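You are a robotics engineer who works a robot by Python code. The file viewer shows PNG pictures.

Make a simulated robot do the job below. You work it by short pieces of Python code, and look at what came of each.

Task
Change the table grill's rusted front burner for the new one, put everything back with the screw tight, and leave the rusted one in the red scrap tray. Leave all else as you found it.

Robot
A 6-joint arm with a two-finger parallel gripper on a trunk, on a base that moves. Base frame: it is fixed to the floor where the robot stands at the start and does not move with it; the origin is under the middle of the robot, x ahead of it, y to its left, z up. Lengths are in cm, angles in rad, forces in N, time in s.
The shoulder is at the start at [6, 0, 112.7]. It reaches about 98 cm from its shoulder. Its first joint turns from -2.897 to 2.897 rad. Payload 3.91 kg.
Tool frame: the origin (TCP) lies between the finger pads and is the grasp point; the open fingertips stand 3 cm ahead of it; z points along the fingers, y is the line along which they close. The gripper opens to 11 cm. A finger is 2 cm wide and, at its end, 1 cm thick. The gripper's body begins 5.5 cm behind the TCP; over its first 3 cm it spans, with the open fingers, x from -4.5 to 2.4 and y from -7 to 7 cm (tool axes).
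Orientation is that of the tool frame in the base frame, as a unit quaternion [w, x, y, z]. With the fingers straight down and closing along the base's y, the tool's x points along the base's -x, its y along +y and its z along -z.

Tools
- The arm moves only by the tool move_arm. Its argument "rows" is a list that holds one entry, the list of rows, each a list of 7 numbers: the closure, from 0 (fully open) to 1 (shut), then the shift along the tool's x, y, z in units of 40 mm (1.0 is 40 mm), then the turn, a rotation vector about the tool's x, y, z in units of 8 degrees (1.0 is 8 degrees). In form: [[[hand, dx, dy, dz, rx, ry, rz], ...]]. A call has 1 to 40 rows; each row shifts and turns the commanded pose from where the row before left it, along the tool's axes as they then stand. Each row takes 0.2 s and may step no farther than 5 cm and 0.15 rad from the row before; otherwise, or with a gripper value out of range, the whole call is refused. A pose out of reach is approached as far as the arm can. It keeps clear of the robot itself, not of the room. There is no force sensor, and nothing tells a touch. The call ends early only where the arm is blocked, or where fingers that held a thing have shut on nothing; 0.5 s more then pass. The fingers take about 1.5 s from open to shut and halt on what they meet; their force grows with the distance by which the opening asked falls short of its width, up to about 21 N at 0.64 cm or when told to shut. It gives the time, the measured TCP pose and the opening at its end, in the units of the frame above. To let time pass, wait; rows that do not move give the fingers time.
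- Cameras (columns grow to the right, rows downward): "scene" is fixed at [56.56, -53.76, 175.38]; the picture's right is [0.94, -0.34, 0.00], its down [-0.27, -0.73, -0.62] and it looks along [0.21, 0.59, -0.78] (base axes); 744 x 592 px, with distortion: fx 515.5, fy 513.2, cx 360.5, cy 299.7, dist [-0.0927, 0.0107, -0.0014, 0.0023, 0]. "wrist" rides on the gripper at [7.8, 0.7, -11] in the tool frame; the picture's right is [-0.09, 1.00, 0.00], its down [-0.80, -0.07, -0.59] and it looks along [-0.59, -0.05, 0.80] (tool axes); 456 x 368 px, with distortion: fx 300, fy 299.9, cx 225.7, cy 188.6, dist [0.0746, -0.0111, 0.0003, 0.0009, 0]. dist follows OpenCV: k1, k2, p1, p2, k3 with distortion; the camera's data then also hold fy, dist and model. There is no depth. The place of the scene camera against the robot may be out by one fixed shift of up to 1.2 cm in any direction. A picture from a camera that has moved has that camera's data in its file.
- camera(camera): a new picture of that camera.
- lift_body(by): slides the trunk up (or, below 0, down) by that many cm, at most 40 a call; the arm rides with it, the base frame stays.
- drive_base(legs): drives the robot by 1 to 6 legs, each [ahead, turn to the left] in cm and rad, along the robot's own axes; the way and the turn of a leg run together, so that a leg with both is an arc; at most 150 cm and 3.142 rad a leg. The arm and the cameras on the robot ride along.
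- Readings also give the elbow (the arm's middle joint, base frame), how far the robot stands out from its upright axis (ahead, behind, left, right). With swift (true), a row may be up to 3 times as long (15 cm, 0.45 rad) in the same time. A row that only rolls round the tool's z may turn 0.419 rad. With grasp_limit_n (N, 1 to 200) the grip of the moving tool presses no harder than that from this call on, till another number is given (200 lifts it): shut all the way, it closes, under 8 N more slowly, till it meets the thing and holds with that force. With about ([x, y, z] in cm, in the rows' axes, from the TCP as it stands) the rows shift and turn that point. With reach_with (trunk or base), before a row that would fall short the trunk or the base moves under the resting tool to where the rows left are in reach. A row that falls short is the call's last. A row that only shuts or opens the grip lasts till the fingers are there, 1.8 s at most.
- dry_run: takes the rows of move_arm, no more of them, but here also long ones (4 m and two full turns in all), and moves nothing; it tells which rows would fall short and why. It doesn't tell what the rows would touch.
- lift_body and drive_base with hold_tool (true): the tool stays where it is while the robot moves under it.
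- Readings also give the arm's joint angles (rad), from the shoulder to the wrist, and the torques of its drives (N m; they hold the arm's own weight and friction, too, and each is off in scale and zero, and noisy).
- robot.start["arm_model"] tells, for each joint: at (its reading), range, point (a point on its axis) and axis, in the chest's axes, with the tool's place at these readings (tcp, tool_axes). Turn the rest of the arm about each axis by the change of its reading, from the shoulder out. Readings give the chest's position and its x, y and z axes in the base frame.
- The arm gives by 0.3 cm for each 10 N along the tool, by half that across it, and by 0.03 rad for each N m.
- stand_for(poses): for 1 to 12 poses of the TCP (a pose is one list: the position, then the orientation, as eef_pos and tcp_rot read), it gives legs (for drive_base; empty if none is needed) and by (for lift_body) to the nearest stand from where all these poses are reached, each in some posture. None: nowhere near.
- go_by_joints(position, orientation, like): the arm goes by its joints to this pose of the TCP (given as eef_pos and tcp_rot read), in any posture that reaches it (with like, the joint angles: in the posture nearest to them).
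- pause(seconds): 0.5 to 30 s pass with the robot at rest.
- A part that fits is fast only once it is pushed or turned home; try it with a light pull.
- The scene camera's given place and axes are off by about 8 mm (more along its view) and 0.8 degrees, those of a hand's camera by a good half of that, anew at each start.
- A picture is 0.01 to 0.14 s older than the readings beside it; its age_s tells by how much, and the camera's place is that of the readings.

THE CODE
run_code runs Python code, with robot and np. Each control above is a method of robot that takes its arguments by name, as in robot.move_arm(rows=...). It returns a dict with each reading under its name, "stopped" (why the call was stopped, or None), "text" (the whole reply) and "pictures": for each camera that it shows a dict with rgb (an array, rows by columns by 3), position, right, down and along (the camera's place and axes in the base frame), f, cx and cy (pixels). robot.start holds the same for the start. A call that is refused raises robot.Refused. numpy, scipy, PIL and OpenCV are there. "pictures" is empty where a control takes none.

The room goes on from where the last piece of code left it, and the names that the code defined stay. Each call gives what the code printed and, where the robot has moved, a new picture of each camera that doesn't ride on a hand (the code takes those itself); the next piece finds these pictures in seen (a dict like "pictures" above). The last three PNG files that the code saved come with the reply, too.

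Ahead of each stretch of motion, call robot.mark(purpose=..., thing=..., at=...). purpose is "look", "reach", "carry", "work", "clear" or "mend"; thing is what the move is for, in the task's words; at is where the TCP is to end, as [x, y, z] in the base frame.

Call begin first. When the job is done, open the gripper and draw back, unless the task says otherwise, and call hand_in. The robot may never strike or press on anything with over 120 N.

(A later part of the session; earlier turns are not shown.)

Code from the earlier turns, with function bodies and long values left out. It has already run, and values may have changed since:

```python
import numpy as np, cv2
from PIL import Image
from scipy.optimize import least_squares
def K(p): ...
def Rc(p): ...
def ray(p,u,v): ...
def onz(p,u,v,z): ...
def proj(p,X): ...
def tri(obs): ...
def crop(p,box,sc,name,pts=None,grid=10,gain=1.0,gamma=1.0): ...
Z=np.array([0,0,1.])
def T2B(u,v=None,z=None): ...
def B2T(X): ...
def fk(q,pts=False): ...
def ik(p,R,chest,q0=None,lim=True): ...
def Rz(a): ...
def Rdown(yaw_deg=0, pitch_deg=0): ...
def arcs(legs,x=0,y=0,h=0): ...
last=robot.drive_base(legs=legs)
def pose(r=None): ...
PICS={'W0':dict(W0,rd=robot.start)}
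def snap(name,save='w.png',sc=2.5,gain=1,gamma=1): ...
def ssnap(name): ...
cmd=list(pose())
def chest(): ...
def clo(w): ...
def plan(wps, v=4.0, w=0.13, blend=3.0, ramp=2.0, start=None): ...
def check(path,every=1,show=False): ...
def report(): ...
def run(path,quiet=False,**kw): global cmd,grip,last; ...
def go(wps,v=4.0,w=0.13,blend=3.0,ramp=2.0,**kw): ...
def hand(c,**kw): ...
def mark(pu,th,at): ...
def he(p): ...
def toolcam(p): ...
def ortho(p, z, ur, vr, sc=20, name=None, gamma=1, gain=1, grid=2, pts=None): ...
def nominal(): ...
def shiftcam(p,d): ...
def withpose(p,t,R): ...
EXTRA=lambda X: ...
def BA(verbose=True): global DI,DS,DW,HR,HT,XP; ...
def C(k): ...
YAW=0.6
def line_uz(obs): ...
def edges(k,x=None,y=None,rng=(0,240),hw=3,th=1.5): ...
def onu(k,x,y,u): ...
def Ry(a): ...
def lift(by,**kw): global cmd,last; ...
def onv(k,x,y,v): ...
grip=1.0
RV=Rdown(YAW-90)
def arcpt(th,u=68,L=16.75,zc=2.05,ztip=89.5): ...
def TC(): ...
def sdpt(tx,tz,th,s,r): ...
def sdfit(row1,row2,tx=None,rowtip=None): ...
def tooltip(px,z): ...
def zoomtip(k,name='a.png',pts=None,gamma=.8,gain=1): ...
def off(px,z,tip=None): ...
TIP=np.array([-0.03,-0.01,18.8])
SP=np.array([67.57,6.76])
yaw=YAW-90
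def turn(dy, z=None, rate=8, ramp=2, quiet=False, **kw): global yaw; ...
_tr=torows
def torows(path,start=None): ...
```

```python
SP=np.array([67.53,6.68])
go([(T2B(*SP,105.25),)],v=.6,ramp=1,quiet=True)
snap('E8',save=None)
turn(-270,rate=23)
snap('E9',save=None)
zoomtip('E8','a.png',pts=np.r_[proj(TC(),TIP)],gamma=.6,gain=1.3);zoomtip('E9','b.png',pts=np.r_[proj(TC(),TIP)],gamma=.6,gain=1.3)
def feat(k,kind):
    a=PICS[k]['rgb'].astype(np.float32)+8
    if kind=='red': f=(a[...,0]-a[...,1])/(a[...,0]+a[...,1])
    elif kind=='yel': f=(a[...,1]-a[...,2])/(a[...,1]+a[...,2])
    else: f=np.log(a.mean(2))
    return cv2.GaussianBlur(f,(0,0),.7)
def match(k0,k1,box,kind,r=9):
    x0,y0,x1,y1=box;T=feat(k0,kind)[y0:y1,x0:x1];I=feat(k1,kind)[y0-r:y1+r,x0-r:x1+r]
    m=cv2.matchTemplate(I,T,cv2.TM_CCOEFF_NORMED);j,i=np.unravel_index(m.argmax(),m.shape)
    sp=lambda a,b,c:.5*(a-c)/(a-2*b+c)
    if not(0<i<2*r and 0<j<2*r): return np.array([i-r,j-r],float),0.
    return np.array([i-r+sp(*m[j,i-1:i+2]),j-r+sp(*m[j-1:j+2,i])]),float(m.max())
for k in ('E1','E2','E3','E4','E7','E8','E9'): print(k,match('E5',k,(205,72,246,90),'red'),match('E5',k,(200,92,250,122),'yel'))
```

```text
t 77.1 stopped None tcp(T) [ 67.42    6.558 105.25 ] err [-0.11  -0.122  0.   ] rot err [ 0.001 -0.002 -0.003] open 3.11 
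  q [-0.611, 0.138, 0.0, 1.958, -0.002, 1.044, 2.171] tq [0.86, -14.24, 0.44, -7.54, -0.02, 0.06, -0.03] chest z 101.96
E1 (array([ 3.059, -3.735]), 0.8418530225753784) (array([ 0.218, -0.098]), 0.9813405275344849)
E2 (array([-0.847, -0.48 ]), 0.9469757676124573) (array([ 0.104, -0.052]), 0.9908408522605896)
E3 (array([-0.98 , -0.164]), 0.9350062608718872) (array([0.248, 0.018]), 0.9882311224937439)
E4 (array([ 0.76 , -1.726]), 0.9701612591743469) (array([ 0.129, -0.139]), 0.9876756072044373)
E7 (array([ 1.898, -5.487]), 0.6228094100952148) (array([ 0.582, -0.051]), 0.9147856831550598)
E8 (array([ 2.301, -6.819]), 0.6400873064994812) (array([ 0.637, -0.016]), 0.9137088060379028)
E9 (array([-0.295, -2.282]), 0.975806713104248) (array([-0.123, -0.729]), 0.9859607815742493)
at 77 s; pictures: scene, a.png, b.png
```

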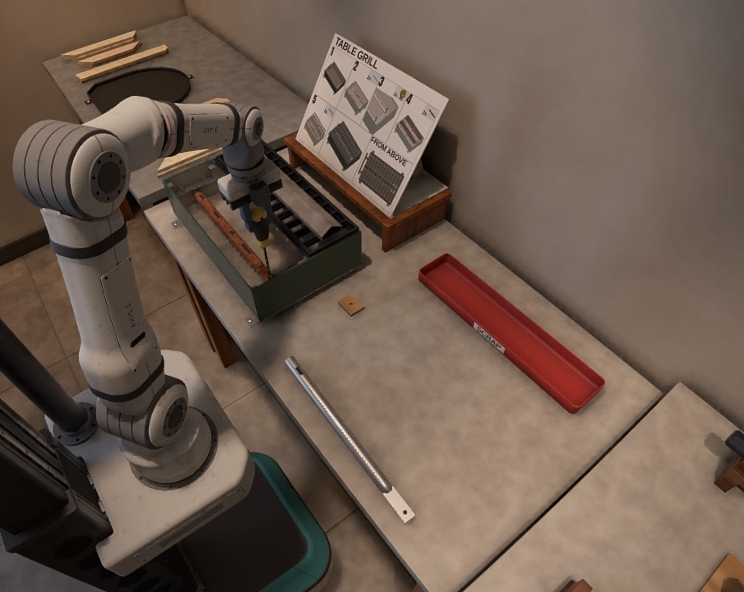

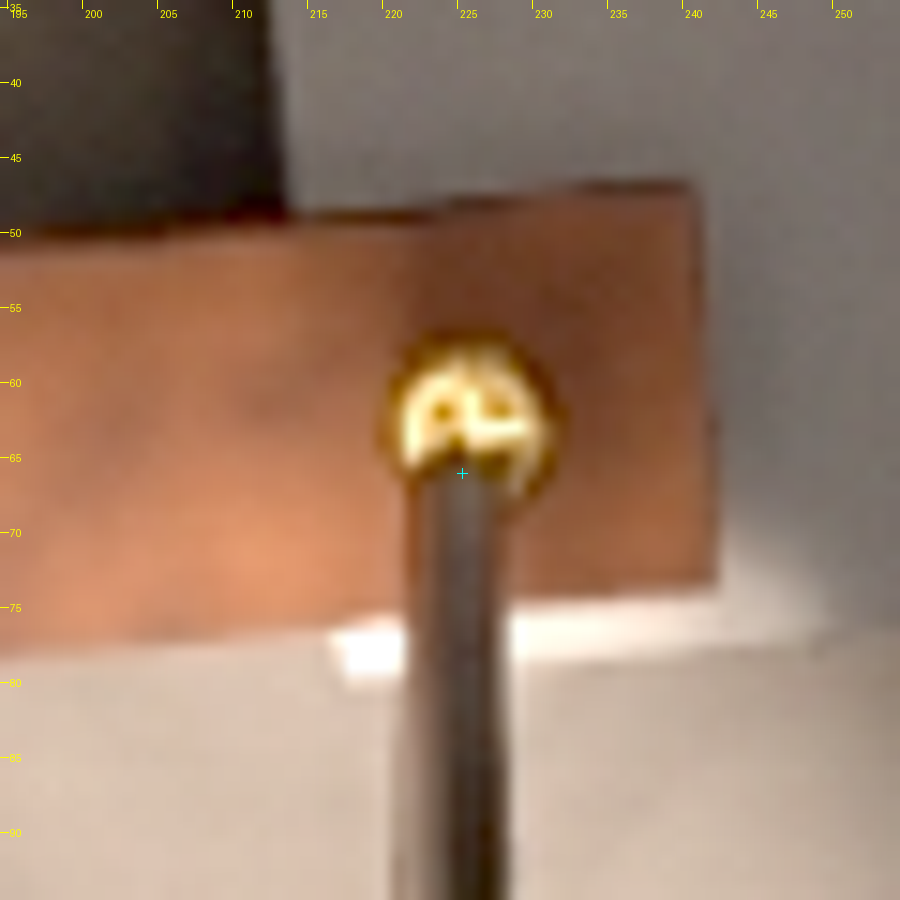

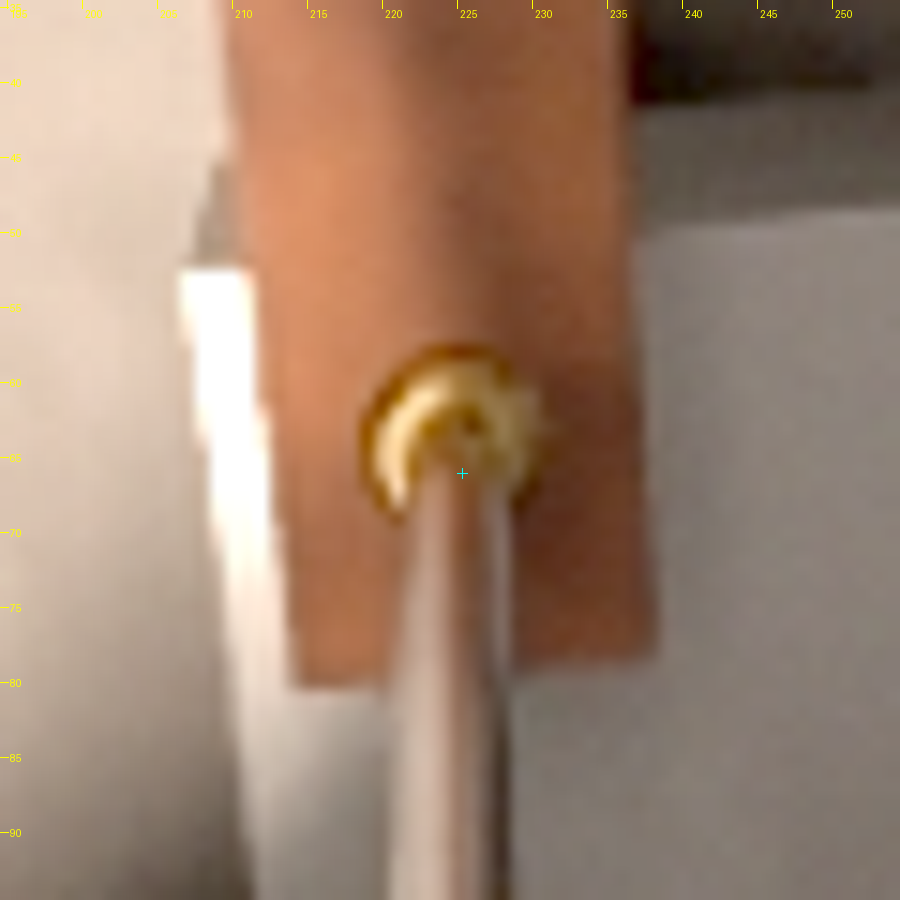

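```python
TIP=tooltip((224.5,64.2),18.8);print(TIP)
def fkz():
    cp,cR=chest();p,R=fk(np.array(last['joint angles']));return (cp+cR@p)[2]
def zmeas(k=None):
    v=[pose()[0][2],fkz()]
    if k: v.append(PICS[k]['position'][2]+HT[2])
    return np.round(v,2)
SP=np.array([67.53,6.65])
go([(T2B(*SP,104.25),)],v=.4,ramp=1);snap('E10',save=None);print(zmeas('E10'))
zoomtip('E10','a.png',pts=np.r_[proj(TC(),TIP)],gamma=.6,gain=1.3)
if zmeas('E10').mean()<104.72:
    turn(270,rate=18);snap('E11',save=None);print(zmeas('E11'));zoomtip('E11','b.png',pts=np.r_[proj(TC(),TIP)],gamma=.6,gain=1.3)
```

```text
[ 0.138 -0.075 18.8  ]
t 78.2 stopped None tcp(T) [ 67.578   6.728 104.57 ] err [0.048 0.078 0.32 ] rot err [-0.006  0.001 -0.001] open 3.11 
  q [-0.613, 0.152, 0.0, 1.962, -0.007, 1.033, 2.175] tq [-0.6, -10.07, -0.07, -5.8, 0.08, -0.38, 0.08] chest z 101.98
[104.57 104.59 104.51]
t 81.9 stopped None tcp(T) [ 67.32    6.673 104.59 ] err [-0.21   0.023  0.34 ] rot err [-0.01   0.001 -0.001] open 3.11 
  q [-0.614, 0.15, 0.0, 1.962, -0.007, 1.038, -2.536] tq [-0.37, -9.75, 0.5, -4.22, -0.11, -0.32, -0.05] chest z 101.96
[104.59 104.68 104.65]
at 82 s; pictures: scene, a.png, b.png
```

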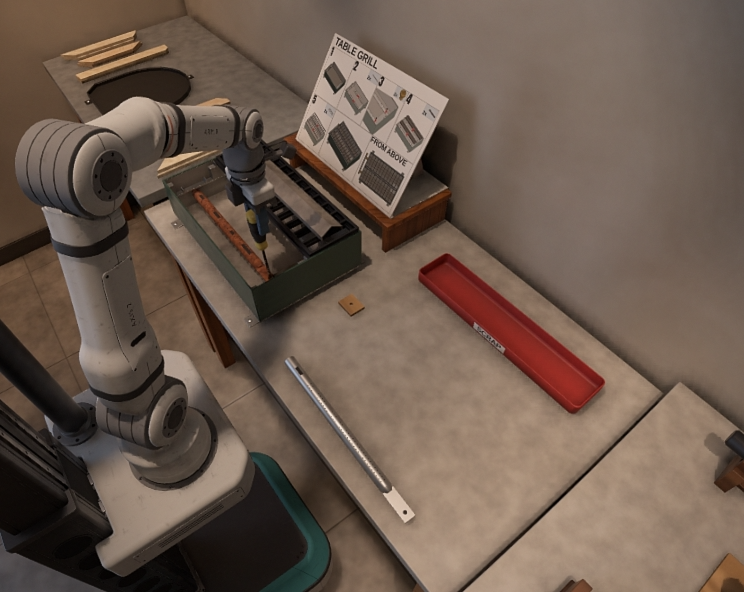

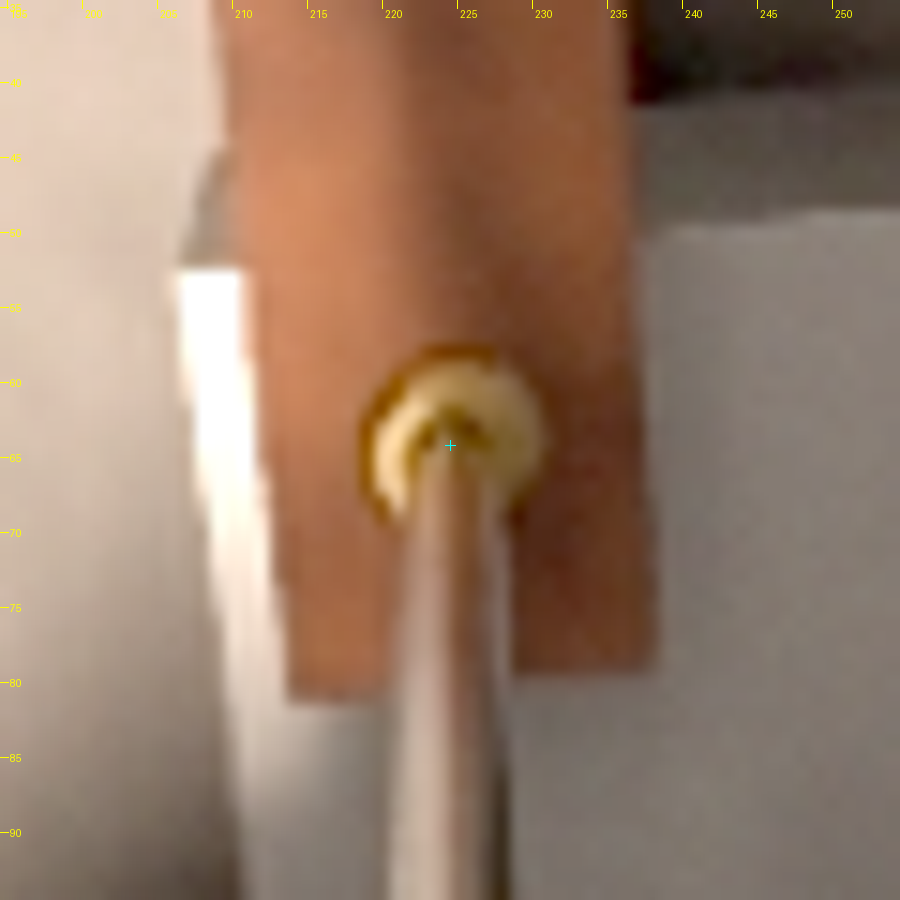

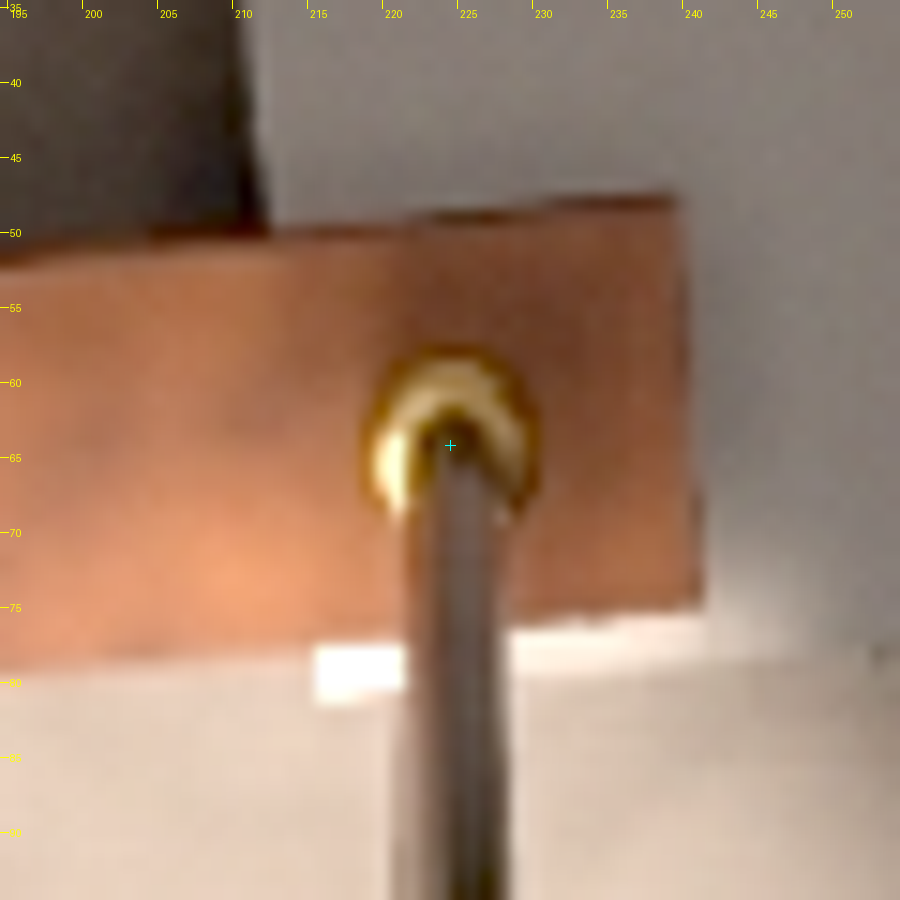

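```python
def strip(ks,name='a.png',c=(225,64),h=12,sc=14,gamma=.7):
    ims=[]
    for k in ks:
        a=PICS[k]['rgb'][c[1]-h:c[1]+h,c[0]-h:c[0]+h].astype(float);a=np.clip(a/np.percentile(a,99.5),0,1)**gamma*255
        ims.append(np.array(Image.fromarray(a.astype(np.uint8)).resize((2*h*sc,2*h*sc),Image.BICUBIC)))
    while len(ims)%4: ims.append(0*ims[0])
    Image.fromarray(np.vstack([np.hstack(ims[i:i+4]) for i in range(0,len(ims),4)])).save(name)
go([(T2B(*SP,105.7),)],v=.6,ramp=1,quiet=True)
snap('E12',save=None)
turn(-270,rate=23)
snap('E13',save=None)
strip(['E5','E7','E8','E9','E10','E11','E12','E13'])
```

```text
t 86.2 stopped None tcp(T) [ 67.513   6.518 105.76 ] err [-0.017 -0.132  0.06 ] rot err [0.    0.003 0.001] open 3.11 
  q [-0.607, 0.134, 0.0, 1.948, 0.002, 1.061, 2.161] tq [0.18, -14.33, 0.36, -7.57, -0.08, 0.1, -0.07] chest z 101.96
at 86 s; pictures: scene, a.png
```

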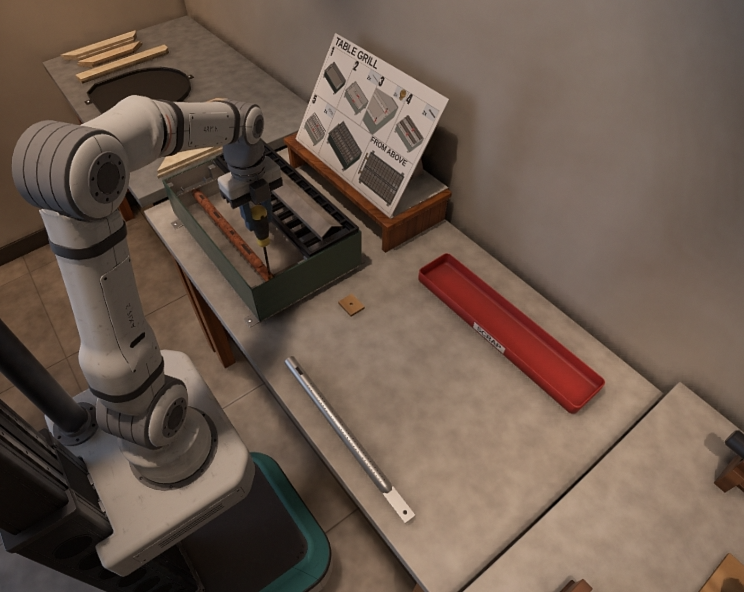

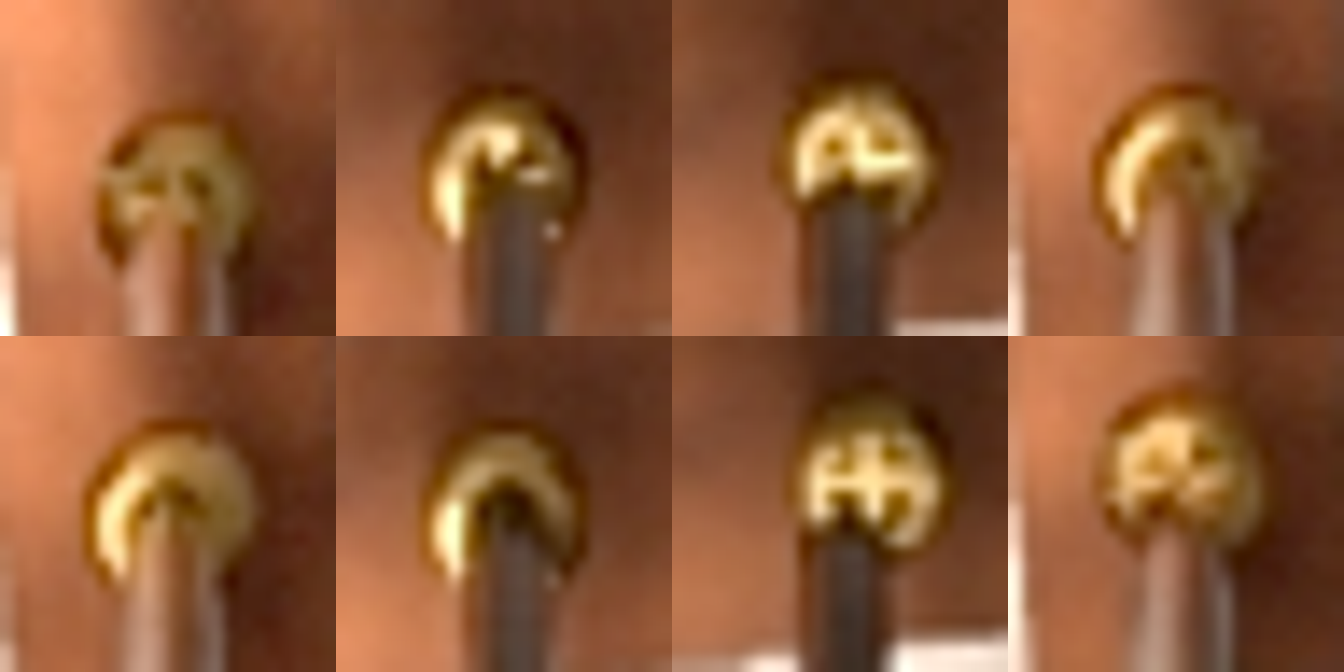

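```python
n=2;zs=104.64
def stroke_out(du=0,dv=0,press=.28,back=True):
    global n,zs
    n+=1;k='U%d'%n
    go([(T2B(SP[0]+du,SP[1]+dv,zs-press),)],v=.45,ramp=1);snap(k+'a',save=None);z=zmeas(k+'a');print('seated',z,z.mean())
    if z.mean()>zs+.17: strip([k+'a']);return False
    turn(270,rate=18);snap(k+'b',save=None);z=zmeas(k+'b');print('end',z,z.mean());zs=z.mean()
    go([(T2B(*SP,zs+.9),)],v=.6,ramp=1,quiet=True);snap(k+'c',save=None)
    strip([k+'a',k+'b',k+'c']);return True
stroke_out(.04,0)
zoomtip('U3c','b.png',gamma=.6,gain=1.3)
```

```text
t 87.1 stopped None tcp(T) [ 67.494   6.493 104.66 ] err [-0.076 -0.157  0.3  ] rot err [-0.001  0.002  0.007] open 3.11 
  q [-0.609, 0.148, 0.0, 1.963, 0.0, 1.031, 2.161] tq [-0.12, -9.22, 0.33, -4.5, 0.01, -0.21, 0.05] chest z 101.98
seated [104.66 104.75 104.68] 104.69666666666667
t 91.0 stopped None tcp(T) [ 67.403   6.605 104.8  ] err [-0.167 -0.045  0.44 ] rot err [-0.009  0.007 -0.005] open 3.11 
  q [-0.613, 0.154, 0.0, 1.955, -0.003, 1.044, -2.538] tq [-0.32, -9.04, 0.44, -4.98, -0.02, -0.53, -0.06] chest z 102.0
end [104.8  104.79 104.66] 104.75
at 92 s; pictures: scene, a.png, b.png
```

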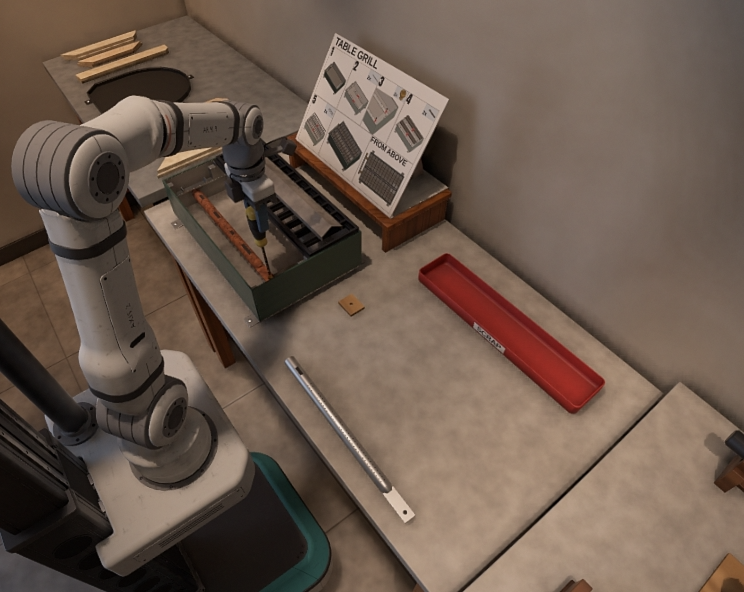

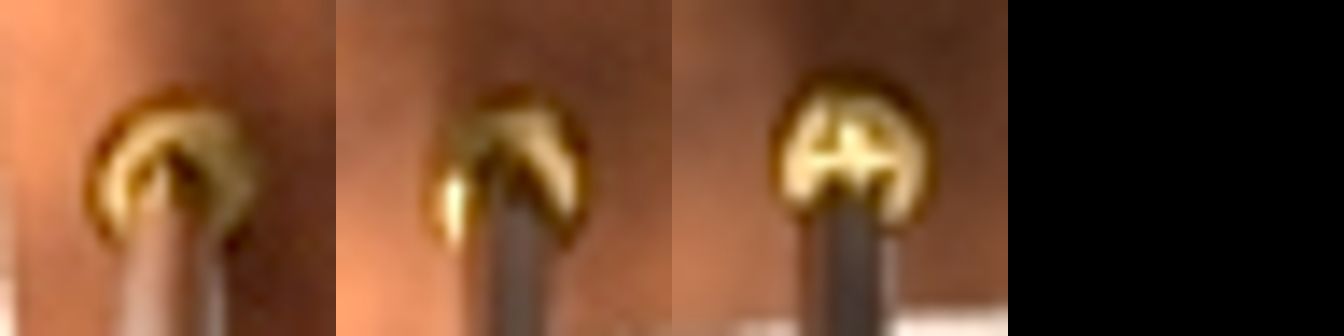

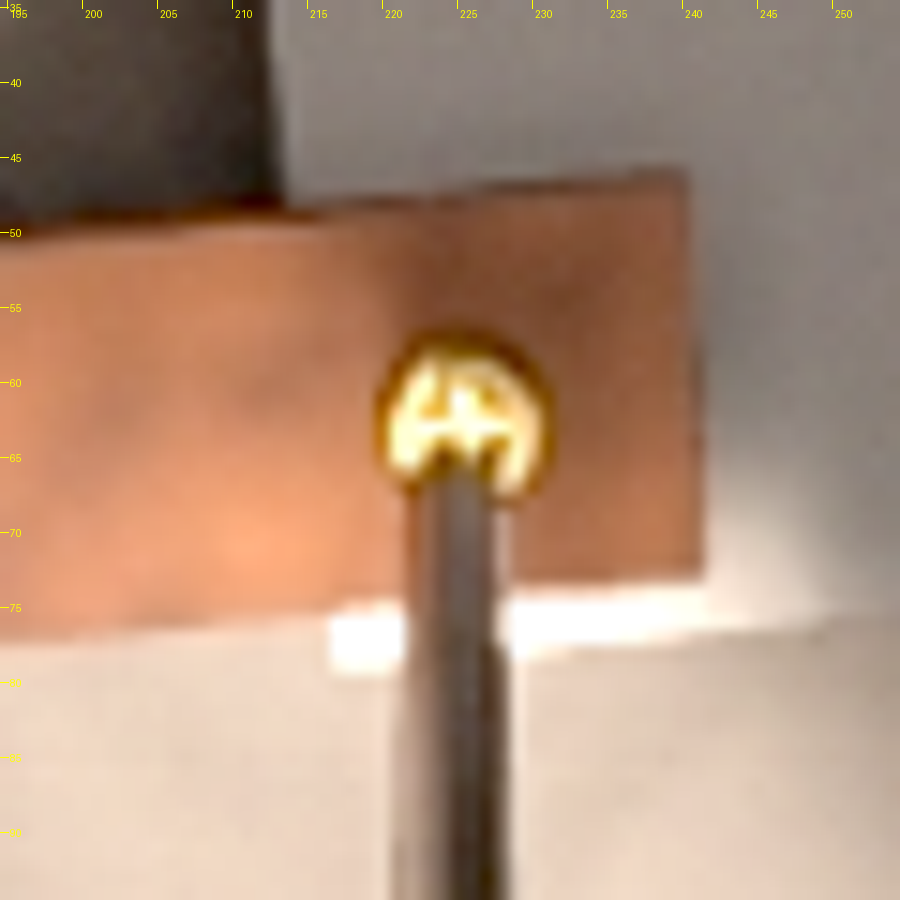

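```python
turn(-270,rate=23,quiet=True)
stroke_out(.02,0,press=.22)
zoomtip('U4c','b.png',gamma=.6,gain=1.3)
```

```text
t 96.5 stopped None tcp(T) [ 67.427   6.513 104.69 ] err [-0.123 -0.137  0.16 ] rot err [ 0.001 -0.002  0.003] open 3.11 
  q [-0.611, 0.143, 0.0, 1.967, -0.002, 1.03, 2.164] tq [0.18, -11.37, 0.22, -6.69, 0.1, -0.03, -0.07] chest z 101.89
seated [104.69 104.73 104.74] 104.72000000000001
t 100.6 stopped None tcp(T) [ 67.28    6.444 104.88 ] err [-0.27  -0.206  0.35 ] rot err [-0.004  0.001  0.001] open 3.11 
  q [-0.613, 0.145, 0.0, 1.963, -0.003, 1.037, -2.543] tq [0.66, -11.69, 0.31, -5.36, 0.03, -0.4, -0.02] chest z 101.88
end [104.88 104.76 104.76] 104.8
at 102 s; pictures: scene, a.png, b.png
```

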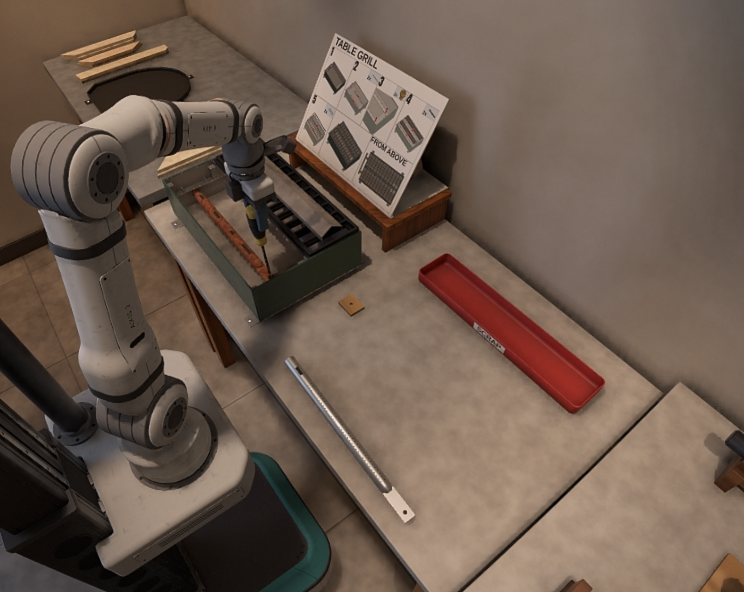

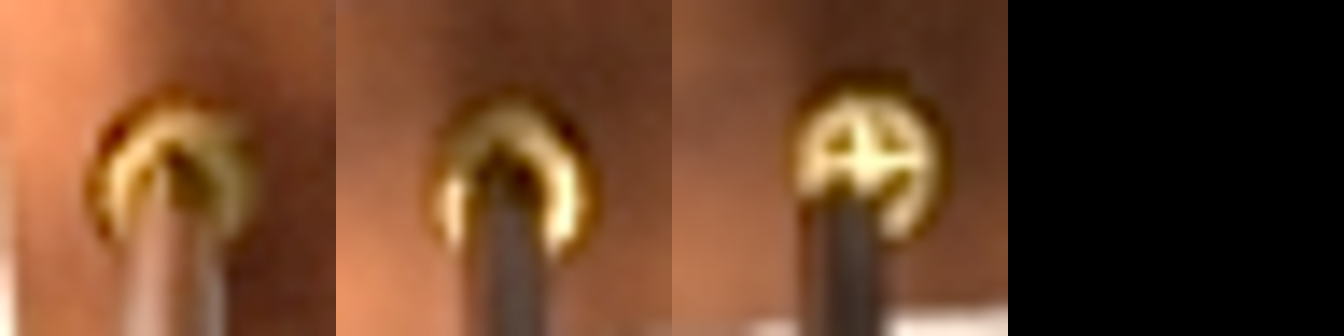

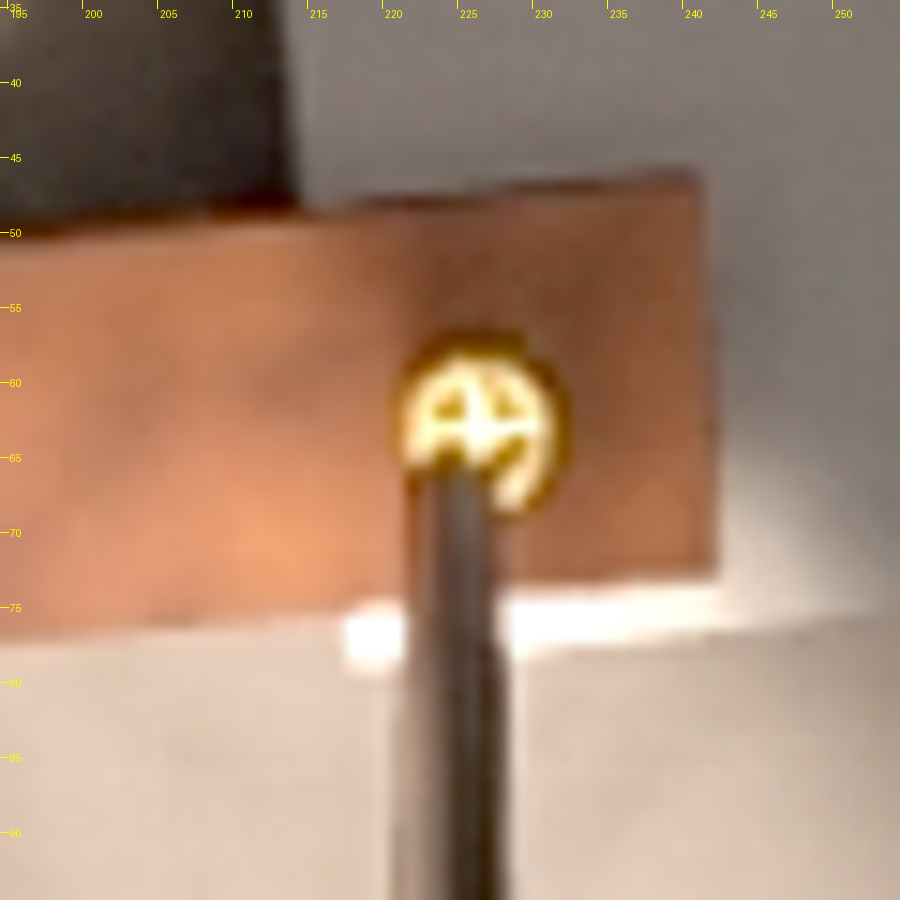

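```python
def relpose(k0,k1,feats,h=7,r=6):
    c0=C(k0);X=[];uv=[]
    for x,y,z in feats:
        d,s=match(k0,k1,(x-h,y-h,x+h+1,y+h+1),'g',r)
        if s>.85: X.append(onz(c0,x,y,z));uv.append([x+d[0],y+d[1]])
    X=np.array(X);uv=np.array(uv)
    f=lambda d:np.r_[(proj(shiftcam(c0,d),X)-uv).ravel()/.15,d[3:]/.004]
    s=least_squares(f,np.zeros(6),loss='soft_l1');c1=shiftcam(c0,s.x)
    tl=Rc(TC()).T@(TIP-TC()['position'])
    return B2T(c1['position']+Rc(c1)@tl-c0['position']-Rc(c0)@tl),len(X),round(float(np.std(s.fun[:-3])*.15),2)
F180=[(18,83,86.7),(36,82,86.7),(84,78,86.7),(128,75,86.7),(170,56,85.5),(239,48,85.5),(241,75,85.5),(281,22,89),(301,18,89),(280,103,89),(296,103,89),(395,103,81.5),(430,104,82.6),(309,167,93.2),(395,89,80.2),(276,76,85.3),(145,72,86.7),(60,80,86.7)]
for k in ('E7','E11','U3b','U4b','E8','E12','U3c','U4c'): print(k,relpose('E7',k,F180))
strip(['E8','E12','U3c','U4c','E7','E11','U3b','U4b'],h=20,sc=8)
```

```text
E7 (array([-0.001,  0.001, -0.001]), 18, 0.02)
E11 (array([0.02 , 0.002, 0.058]), 18, 0.12)
U3b (array([0.039, 0.016, 0.121]), 18, 0.14)
U4b (array([0.06 , 0.024, 0.221]), 18, 0.27)
E8 (array([0.083, 0.114, 0.676]), 16, 0.7)
E12 (array([0.051, 0.204, 1.108]), 13, 0.23)
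U3c (array([0.107, 0.055, 1.044]), 14, 0.3)
U4c (array([0.156, 0.149, 1.256]), 13, 0.33)
at 102 s; pictures: a.png
```

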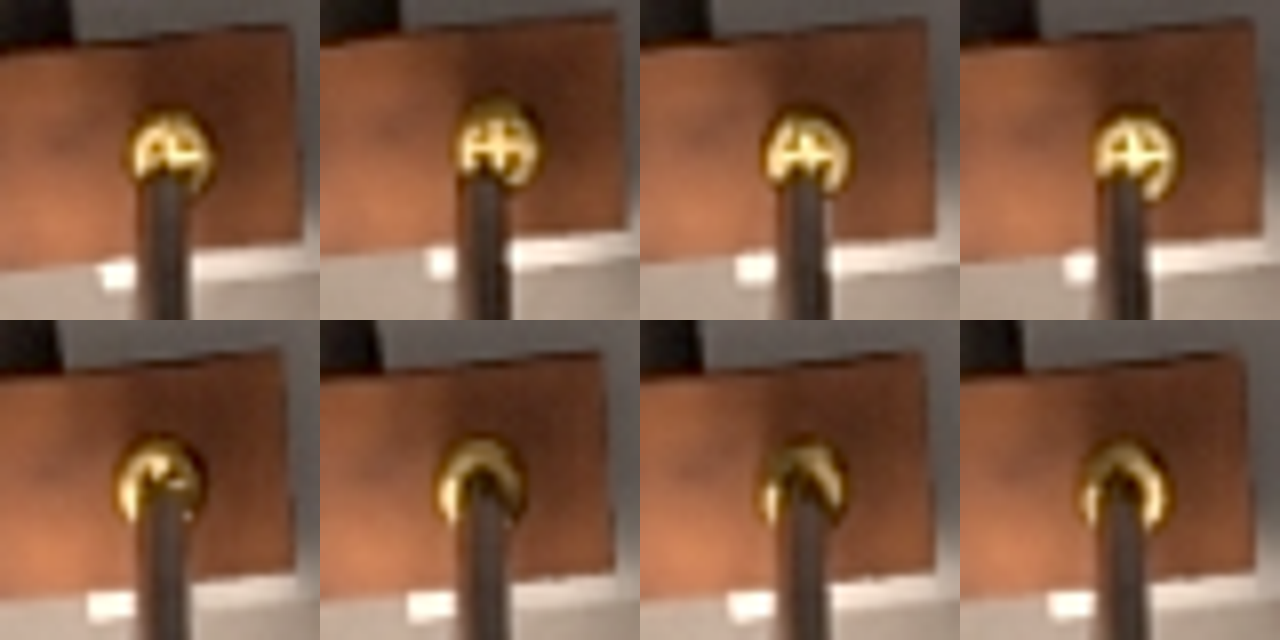

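```python
zs=104.82
turn(-270,rate=23,quiet=True)
if stroke_out(.02,0.02,press=.22):
    print(relpose('E7','U5b',F180),relpose('U4b','U5b',F180),match('E7','U5b',(205,160,238,182),'g'))
    zoomtip('U5c','b.png',gamma=.6,gain=1.3)
```

```text
t 105.9 stopped None tcp(T) [ 67.369   6.563 104.79 ] err [-0.181 -0.107  0.19 ] rot err [0.    0.    0.001] open 3.11 
  q [-0.609, 0.143, 0.0, 1.965, 0.0, 1.033, 2.162] tq [-0.27, -10.41, 0.17, -5.47, -0.02, 0.04, 0.04] chest z 101.89
seated [104.79 104.79 104.9 ] 104.82666666666667
t 109.6 stopped None tcp(T) [ 67.334   6.616 104.79 ] err [-0.216 -0.054  0.19 ] rot err [-0.002  0.    -0.005] open 3.11 
  q [-0.611, 0.145, 0.0, 1.963, -0.002, 1.037, -2.538] tq [0.22, -11.68, 0.24, -5.51, 0.02, -0.41, -0.02] chest z 101.88
end [104.79 104.76 104.81] 104.78666666666668
(array([0.082, 0.047, 0.218]), 18, 0.26) (array([ 0.022,  0.025, -0.008]), 18, 0.1) (array([-0.062, -0.18 ]), 0.9968728423118591)
at 111 s; pictures: scene, a.png, b.png
```

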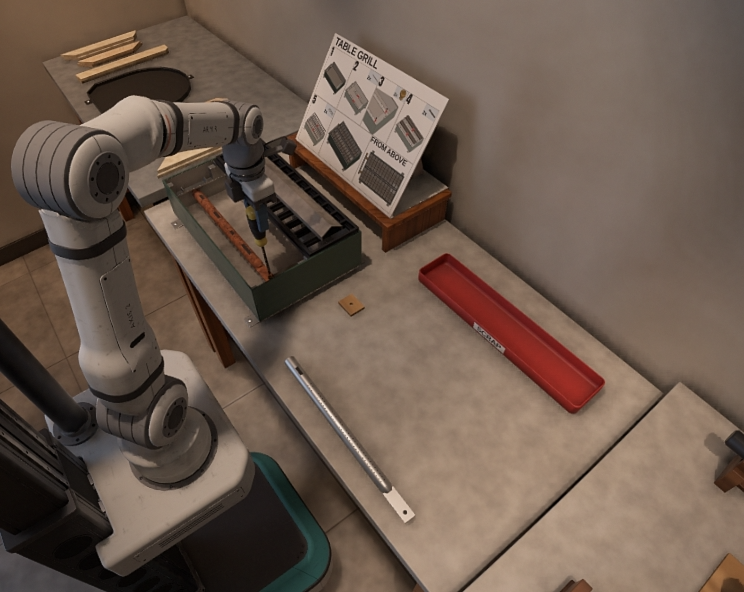

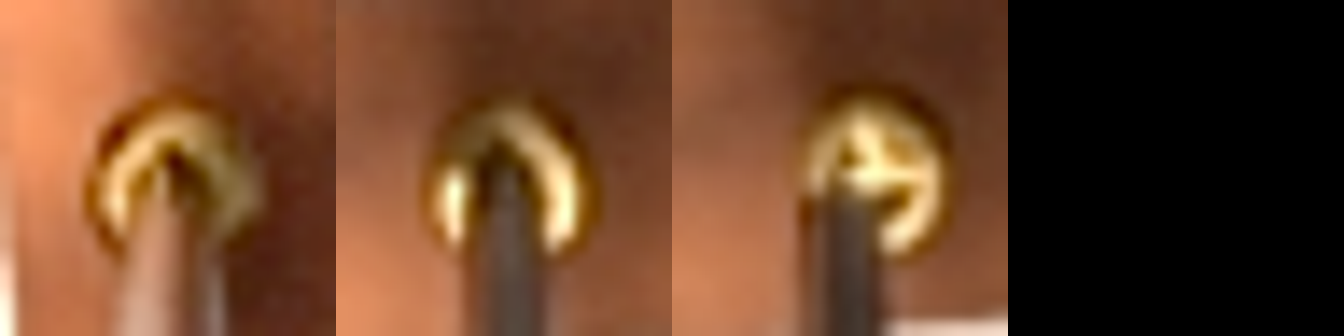

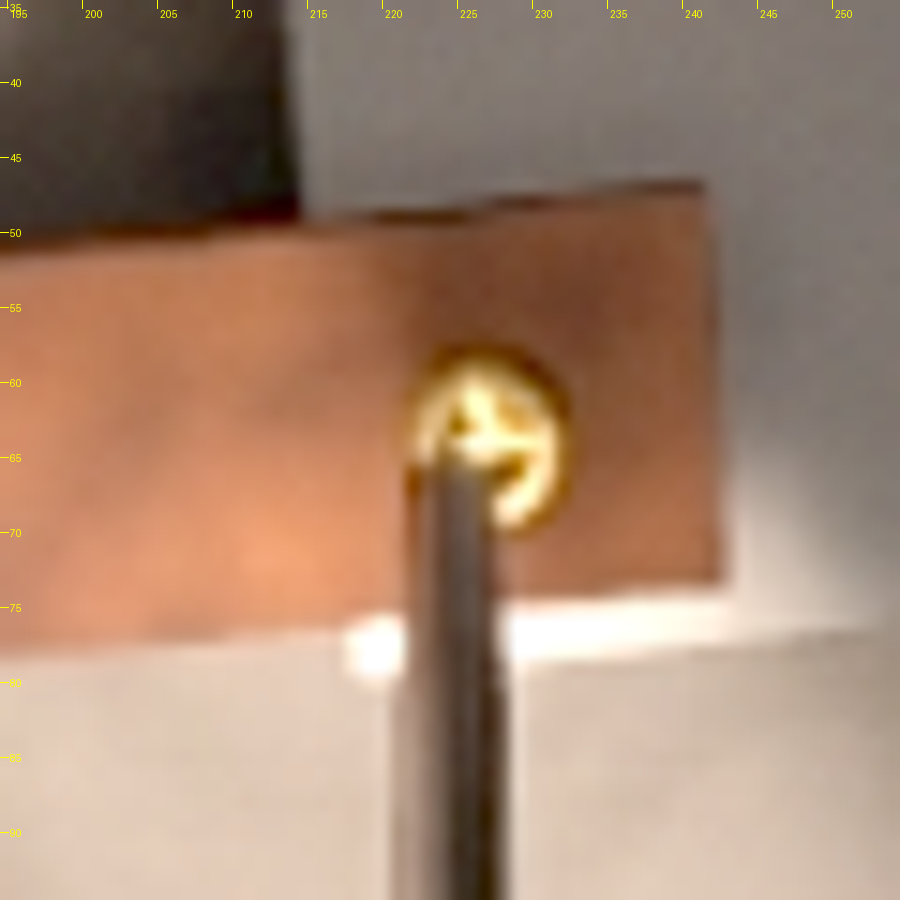

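```python
ZT=80.2
def laypose(th,phi,tu,tv,yw=-89.4,L=16.75,zc=2.05):
    # screwdriver th deg above the table with its tip at (tu,tv); hand phi deg above the table
    R=Rdown(yw,90-phi);h=Rdown(yw)[:,0];t=np.radians(th)
    c=T2B(tu,tv,ZT+0.1+0.35*(1-th/35))-h*L*np.cos(t)+Z*L*np.sin(t)
    return c-R[:,2]*zc,R
PK=(72,-24)
p0,R0=laypose(35,35,*PK);print(B2T(p0),B2T(laypose(3.9,45,*PK)[0]))
path=plan([(T2B(67.5,6.65,115),Rdown(130)),(T2B(69,-12,115),Rdown(20)),(T2B(70.5,-28,108),Rdown(-70,12)),(p0+Z*1.0,R0)],v=3.5,w=.14,blend=3);Q=check(path)
tp=np.array([B2T(p+R@TIP) for p,R,g in path]);print(tp[::2].round(1).tolist())
```

```text
[ 72.161 -39.399  91.083] [ 72.19 -42.16  83.2 ]
rows 40 maxerr 0.0 
 min [-0.61  -0.067  0.     1.734  0.     1.068 -2.512] 
 max [0.754 0.71  0.    1.949 0.632 1.497 0.759] 
 step [0.082 0.114 0.    0.052 0.092 0.061 0.137]
[[67.7, 6.7, 87.2], [67.7, 6.7, 89.8], [67.7, 6.6, 92.7], [67.7, 6.2, 95.1], [67.8, 4.4, 96.1], [68.0, 1.8, 96.2], [68.2, -0.9, 96.2], [68.3, -3.6, 96.2], [68.5, -6.2, 96.2], [68.7, -8.9, 96.2], [68.7, -11.5, 96.0], [68.6, -13.9, 95.3], [68.3, -16.1, 94.1], [68.2, -18.2, 93.0], [68.2, -20.2, 91.8], [68.5, -22.2, 90.7], [69.0, -23.7, 89.1], [69.5, -23.5, 85.9], [70.4, -23.3, 83.2], [71.7, -23.8, 81.6]]
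at 111 s; pictures: none, as the robot has not moved
```

```python
pe,Re=laypose(3.9,45,*PK)
mark('carry','screwdriver',pe)
if run(path):
    snap('L0',save='a.png',gamma=.8)
    go([laypose(t,35+10*(35-t)/31.1,*PK) for t in (35,28,21,14,9)],v=1.2,w=.06,grasp_limit_n=9)
snap('L1',gamma=.8)
```

```text
t 118.9 stopped None tcp(T) [ 72.084 -39.503  92.07 ] err [-0.077 -0.104 -0.013] rot err [-0.004  0.001 -0.003] open 3.11 
  q [0.754, 0.709, 0.0, 1.735, 0.63, 1.496, 0.485] tq [-0.21, -23.48, 0.41, -4.69, 0.32, 1.08, -0.01] chest z 101.88
t 121.1 stopped None tcp(T) [ 72.212 -41.983  84.39 ] err [ 0.023  0.05  -0.198] rot err [ 0.005  0.002 -0.002] open 3.18 
  q [0.763, 0.817, 0.0, 1.712, 0.569, 1.304, 0.44] tq [0.45, -24.46, 0.42, -3.95, 0.12, 0.58, -0.08] chest z 101.88
at 121 s; pictures: scene, a.png, w.png
```

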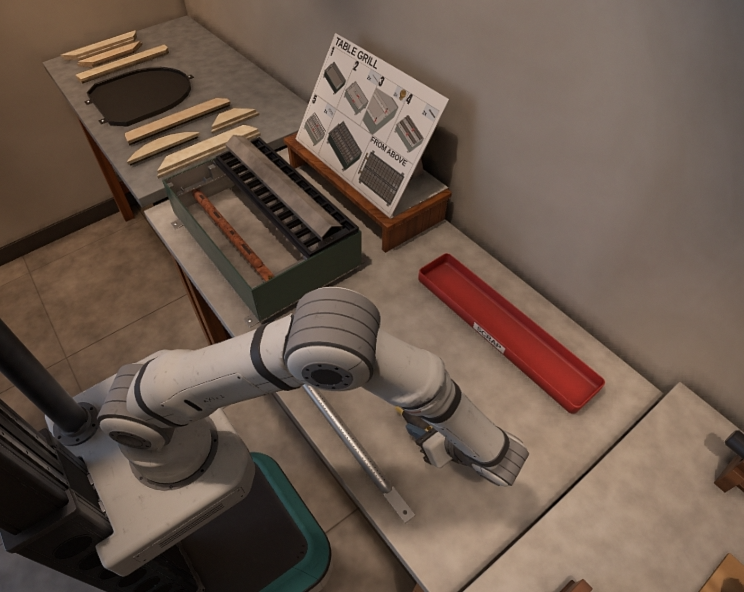

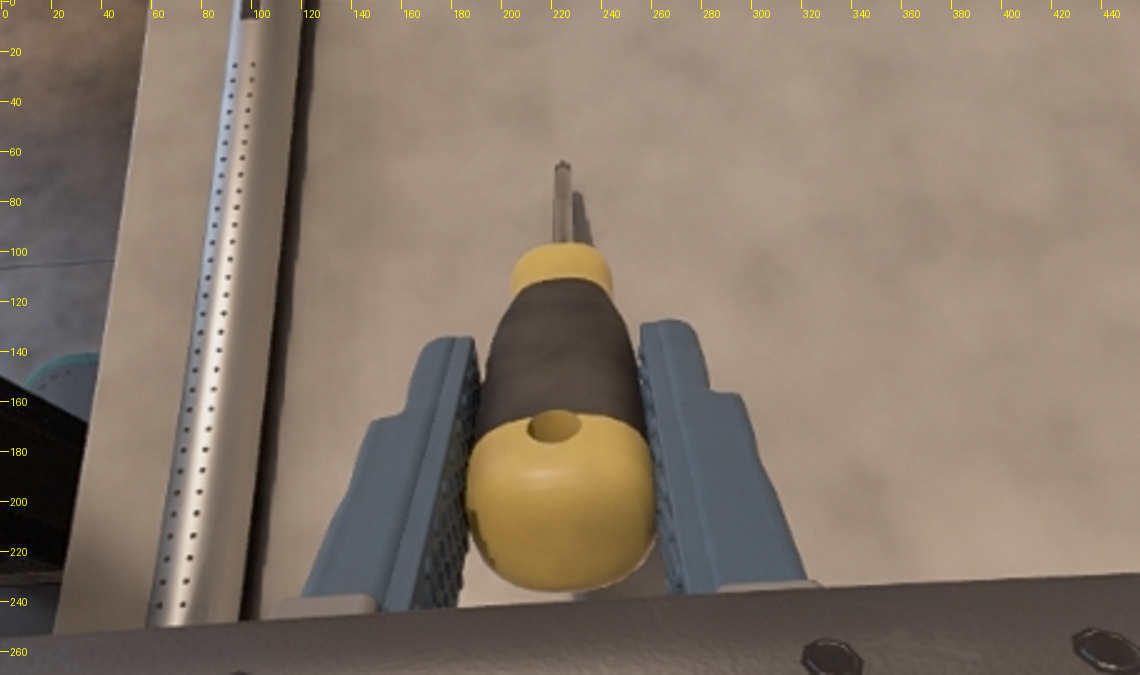

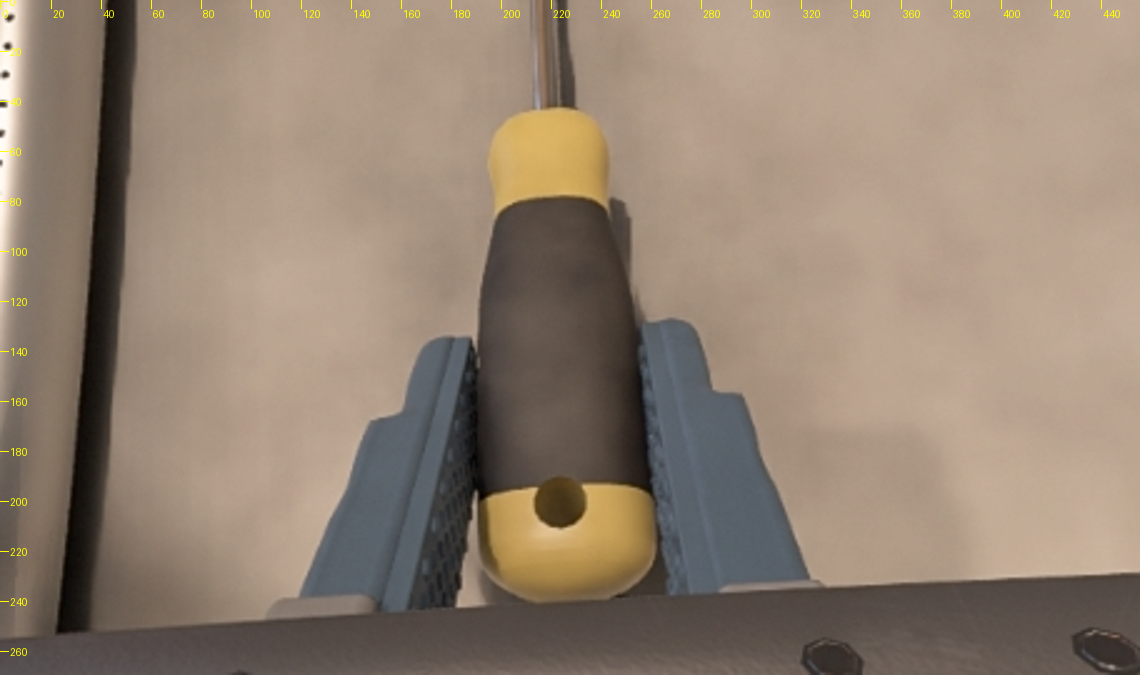

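```python
go([(pe+Z*.12,Re)],v=.6,w=.06)
snap('L2',save=None)
mark('clear','screwdriver',pe+Z*5)
hand(clo(4.8),quiet=True)
snap('L3',save='a.png',gamma=.8)
mark('reach','screw of the front burner',T2B(67.5,6.7,88.7))
path=plan([(pe+Z*4.5,None,None,2),(T2B(68,-8,99.5),RV),(T2B(67.5,6.7,99),None,clo(2.6)),(T2B(67.5,6.7,91),None,None,2)],v=3.8,blend=2.5);check(path)
run(path)
snap('P1',gamma=.7)
```

```text
t 122.3 stopped None tcp(T) [ 72.188 -42.227  83.26 ] err [-0.002 -0.068 -0.06 ] rot err [0.004 0.    0.001] open 3.16 
  q [0.759, 0.827, 0.0, 1.717, 0.56, 1.262, 0.436] tq [-0.27, -23.8, 0.44, -4.91, 0.25, 0.5, 0.09] chest z 101.88
rows 22 maxerr 0.0 
 min [-0.611  0.085  0.     1.72  -0.     0.67   0.441] 
 max [0.759 0.816 0.    2.253 0.559 1.299 2.168] 
 step [0.14  0.099 0.    0.112 0.117 0.102 0.226]
t 127.8 stopped None tcp(T) [67.405  6.541 90.9  ] err [-0.095 -0.159 -0.1  ] rot err [ 0.001 -0.002  0.001] open 2.78 
  q [-0.611, 0.353, 0.0, 2.124, 0.002, 0.665, 2.162] tq [-0.1, -17.32, 0.49, -5.48, -0.04, -0.01, 0.02] chest z 101.88
at 128 s; pictures: scene, a.png, w.png
```

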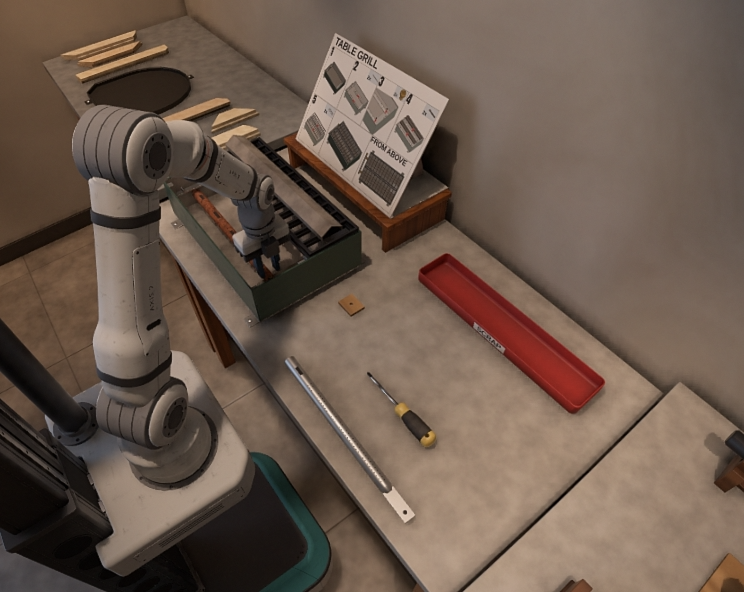

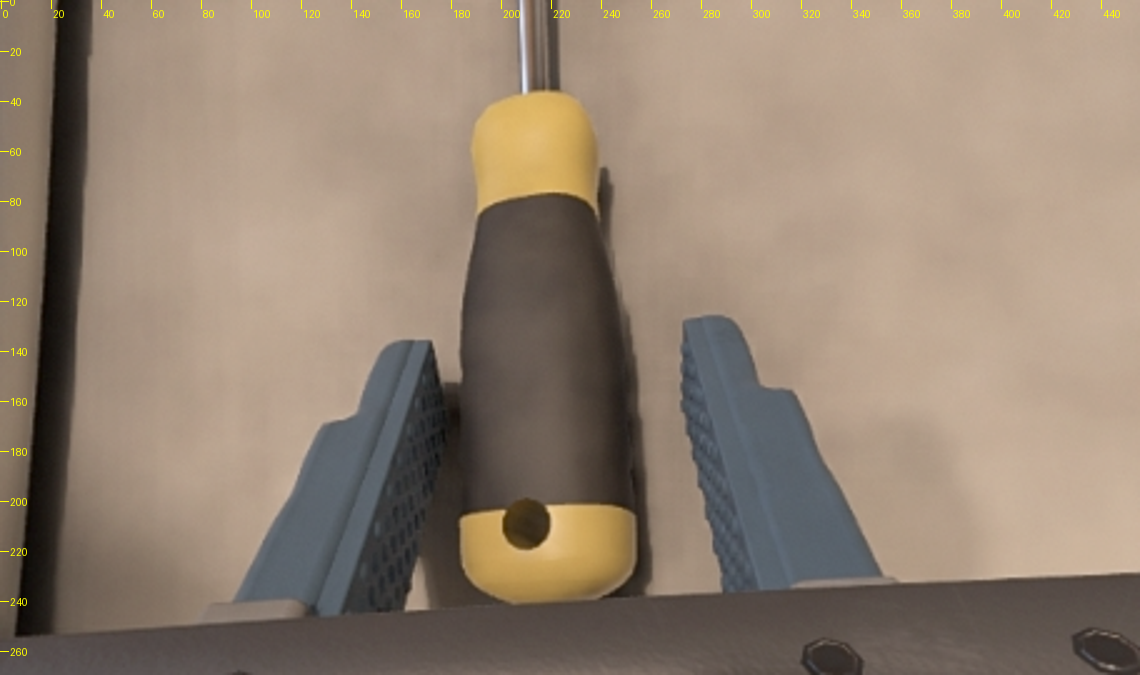

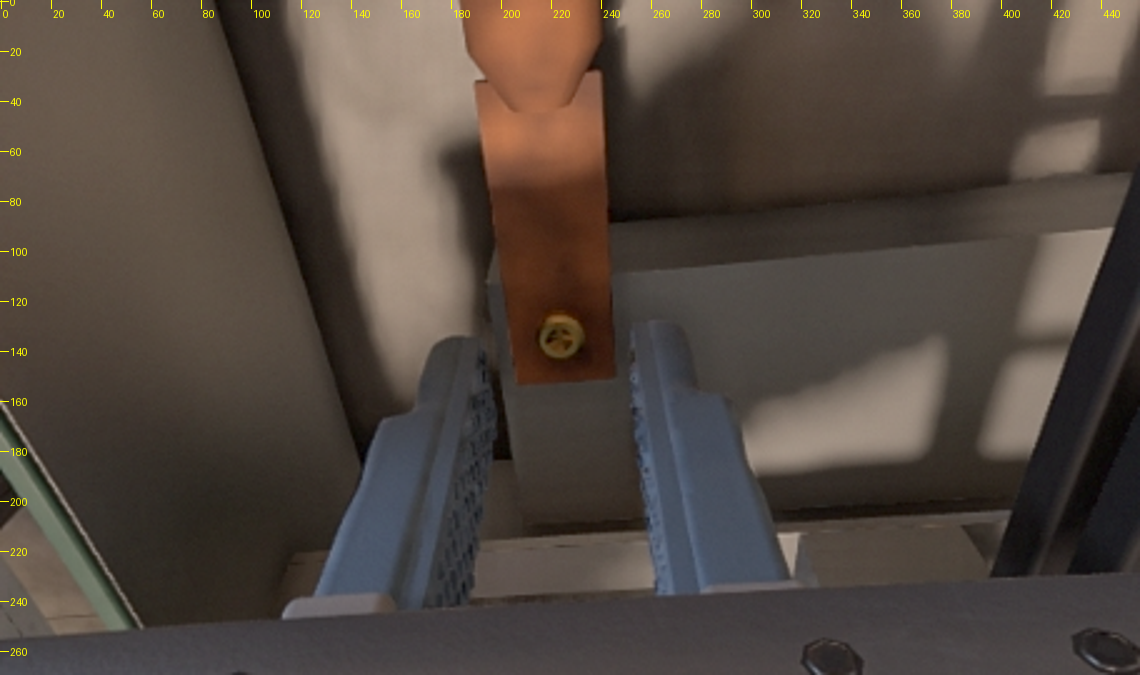

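```python
crop(PICS['P1'],(185,100,255,165),14,'a.png',gamma=.6,gain=1.3,grid=5)
c=C('s9');p,R=pose(PICS['s9']['rd'])
pts=proj(c,[p+R@np.array(a) for a in [(x,y,z) for x in (-2.4,) for y in (-7,-6,6,7) for z in (-5.5,)]+[(-1,-2.85,3),(-4.5,-1.5,-5.5),(-4.5,1.5,-5.5)]])
crop(c,(260,210,350,295),12,'b.png',pts=pts,gamma=.5,grid=5)
crop(PICS['E7'],(0,40,180,100),7,'c.png',gamma=.7,grid=5)
```

```text
at 128 s; pictures: a.png, b.png, c.png
```

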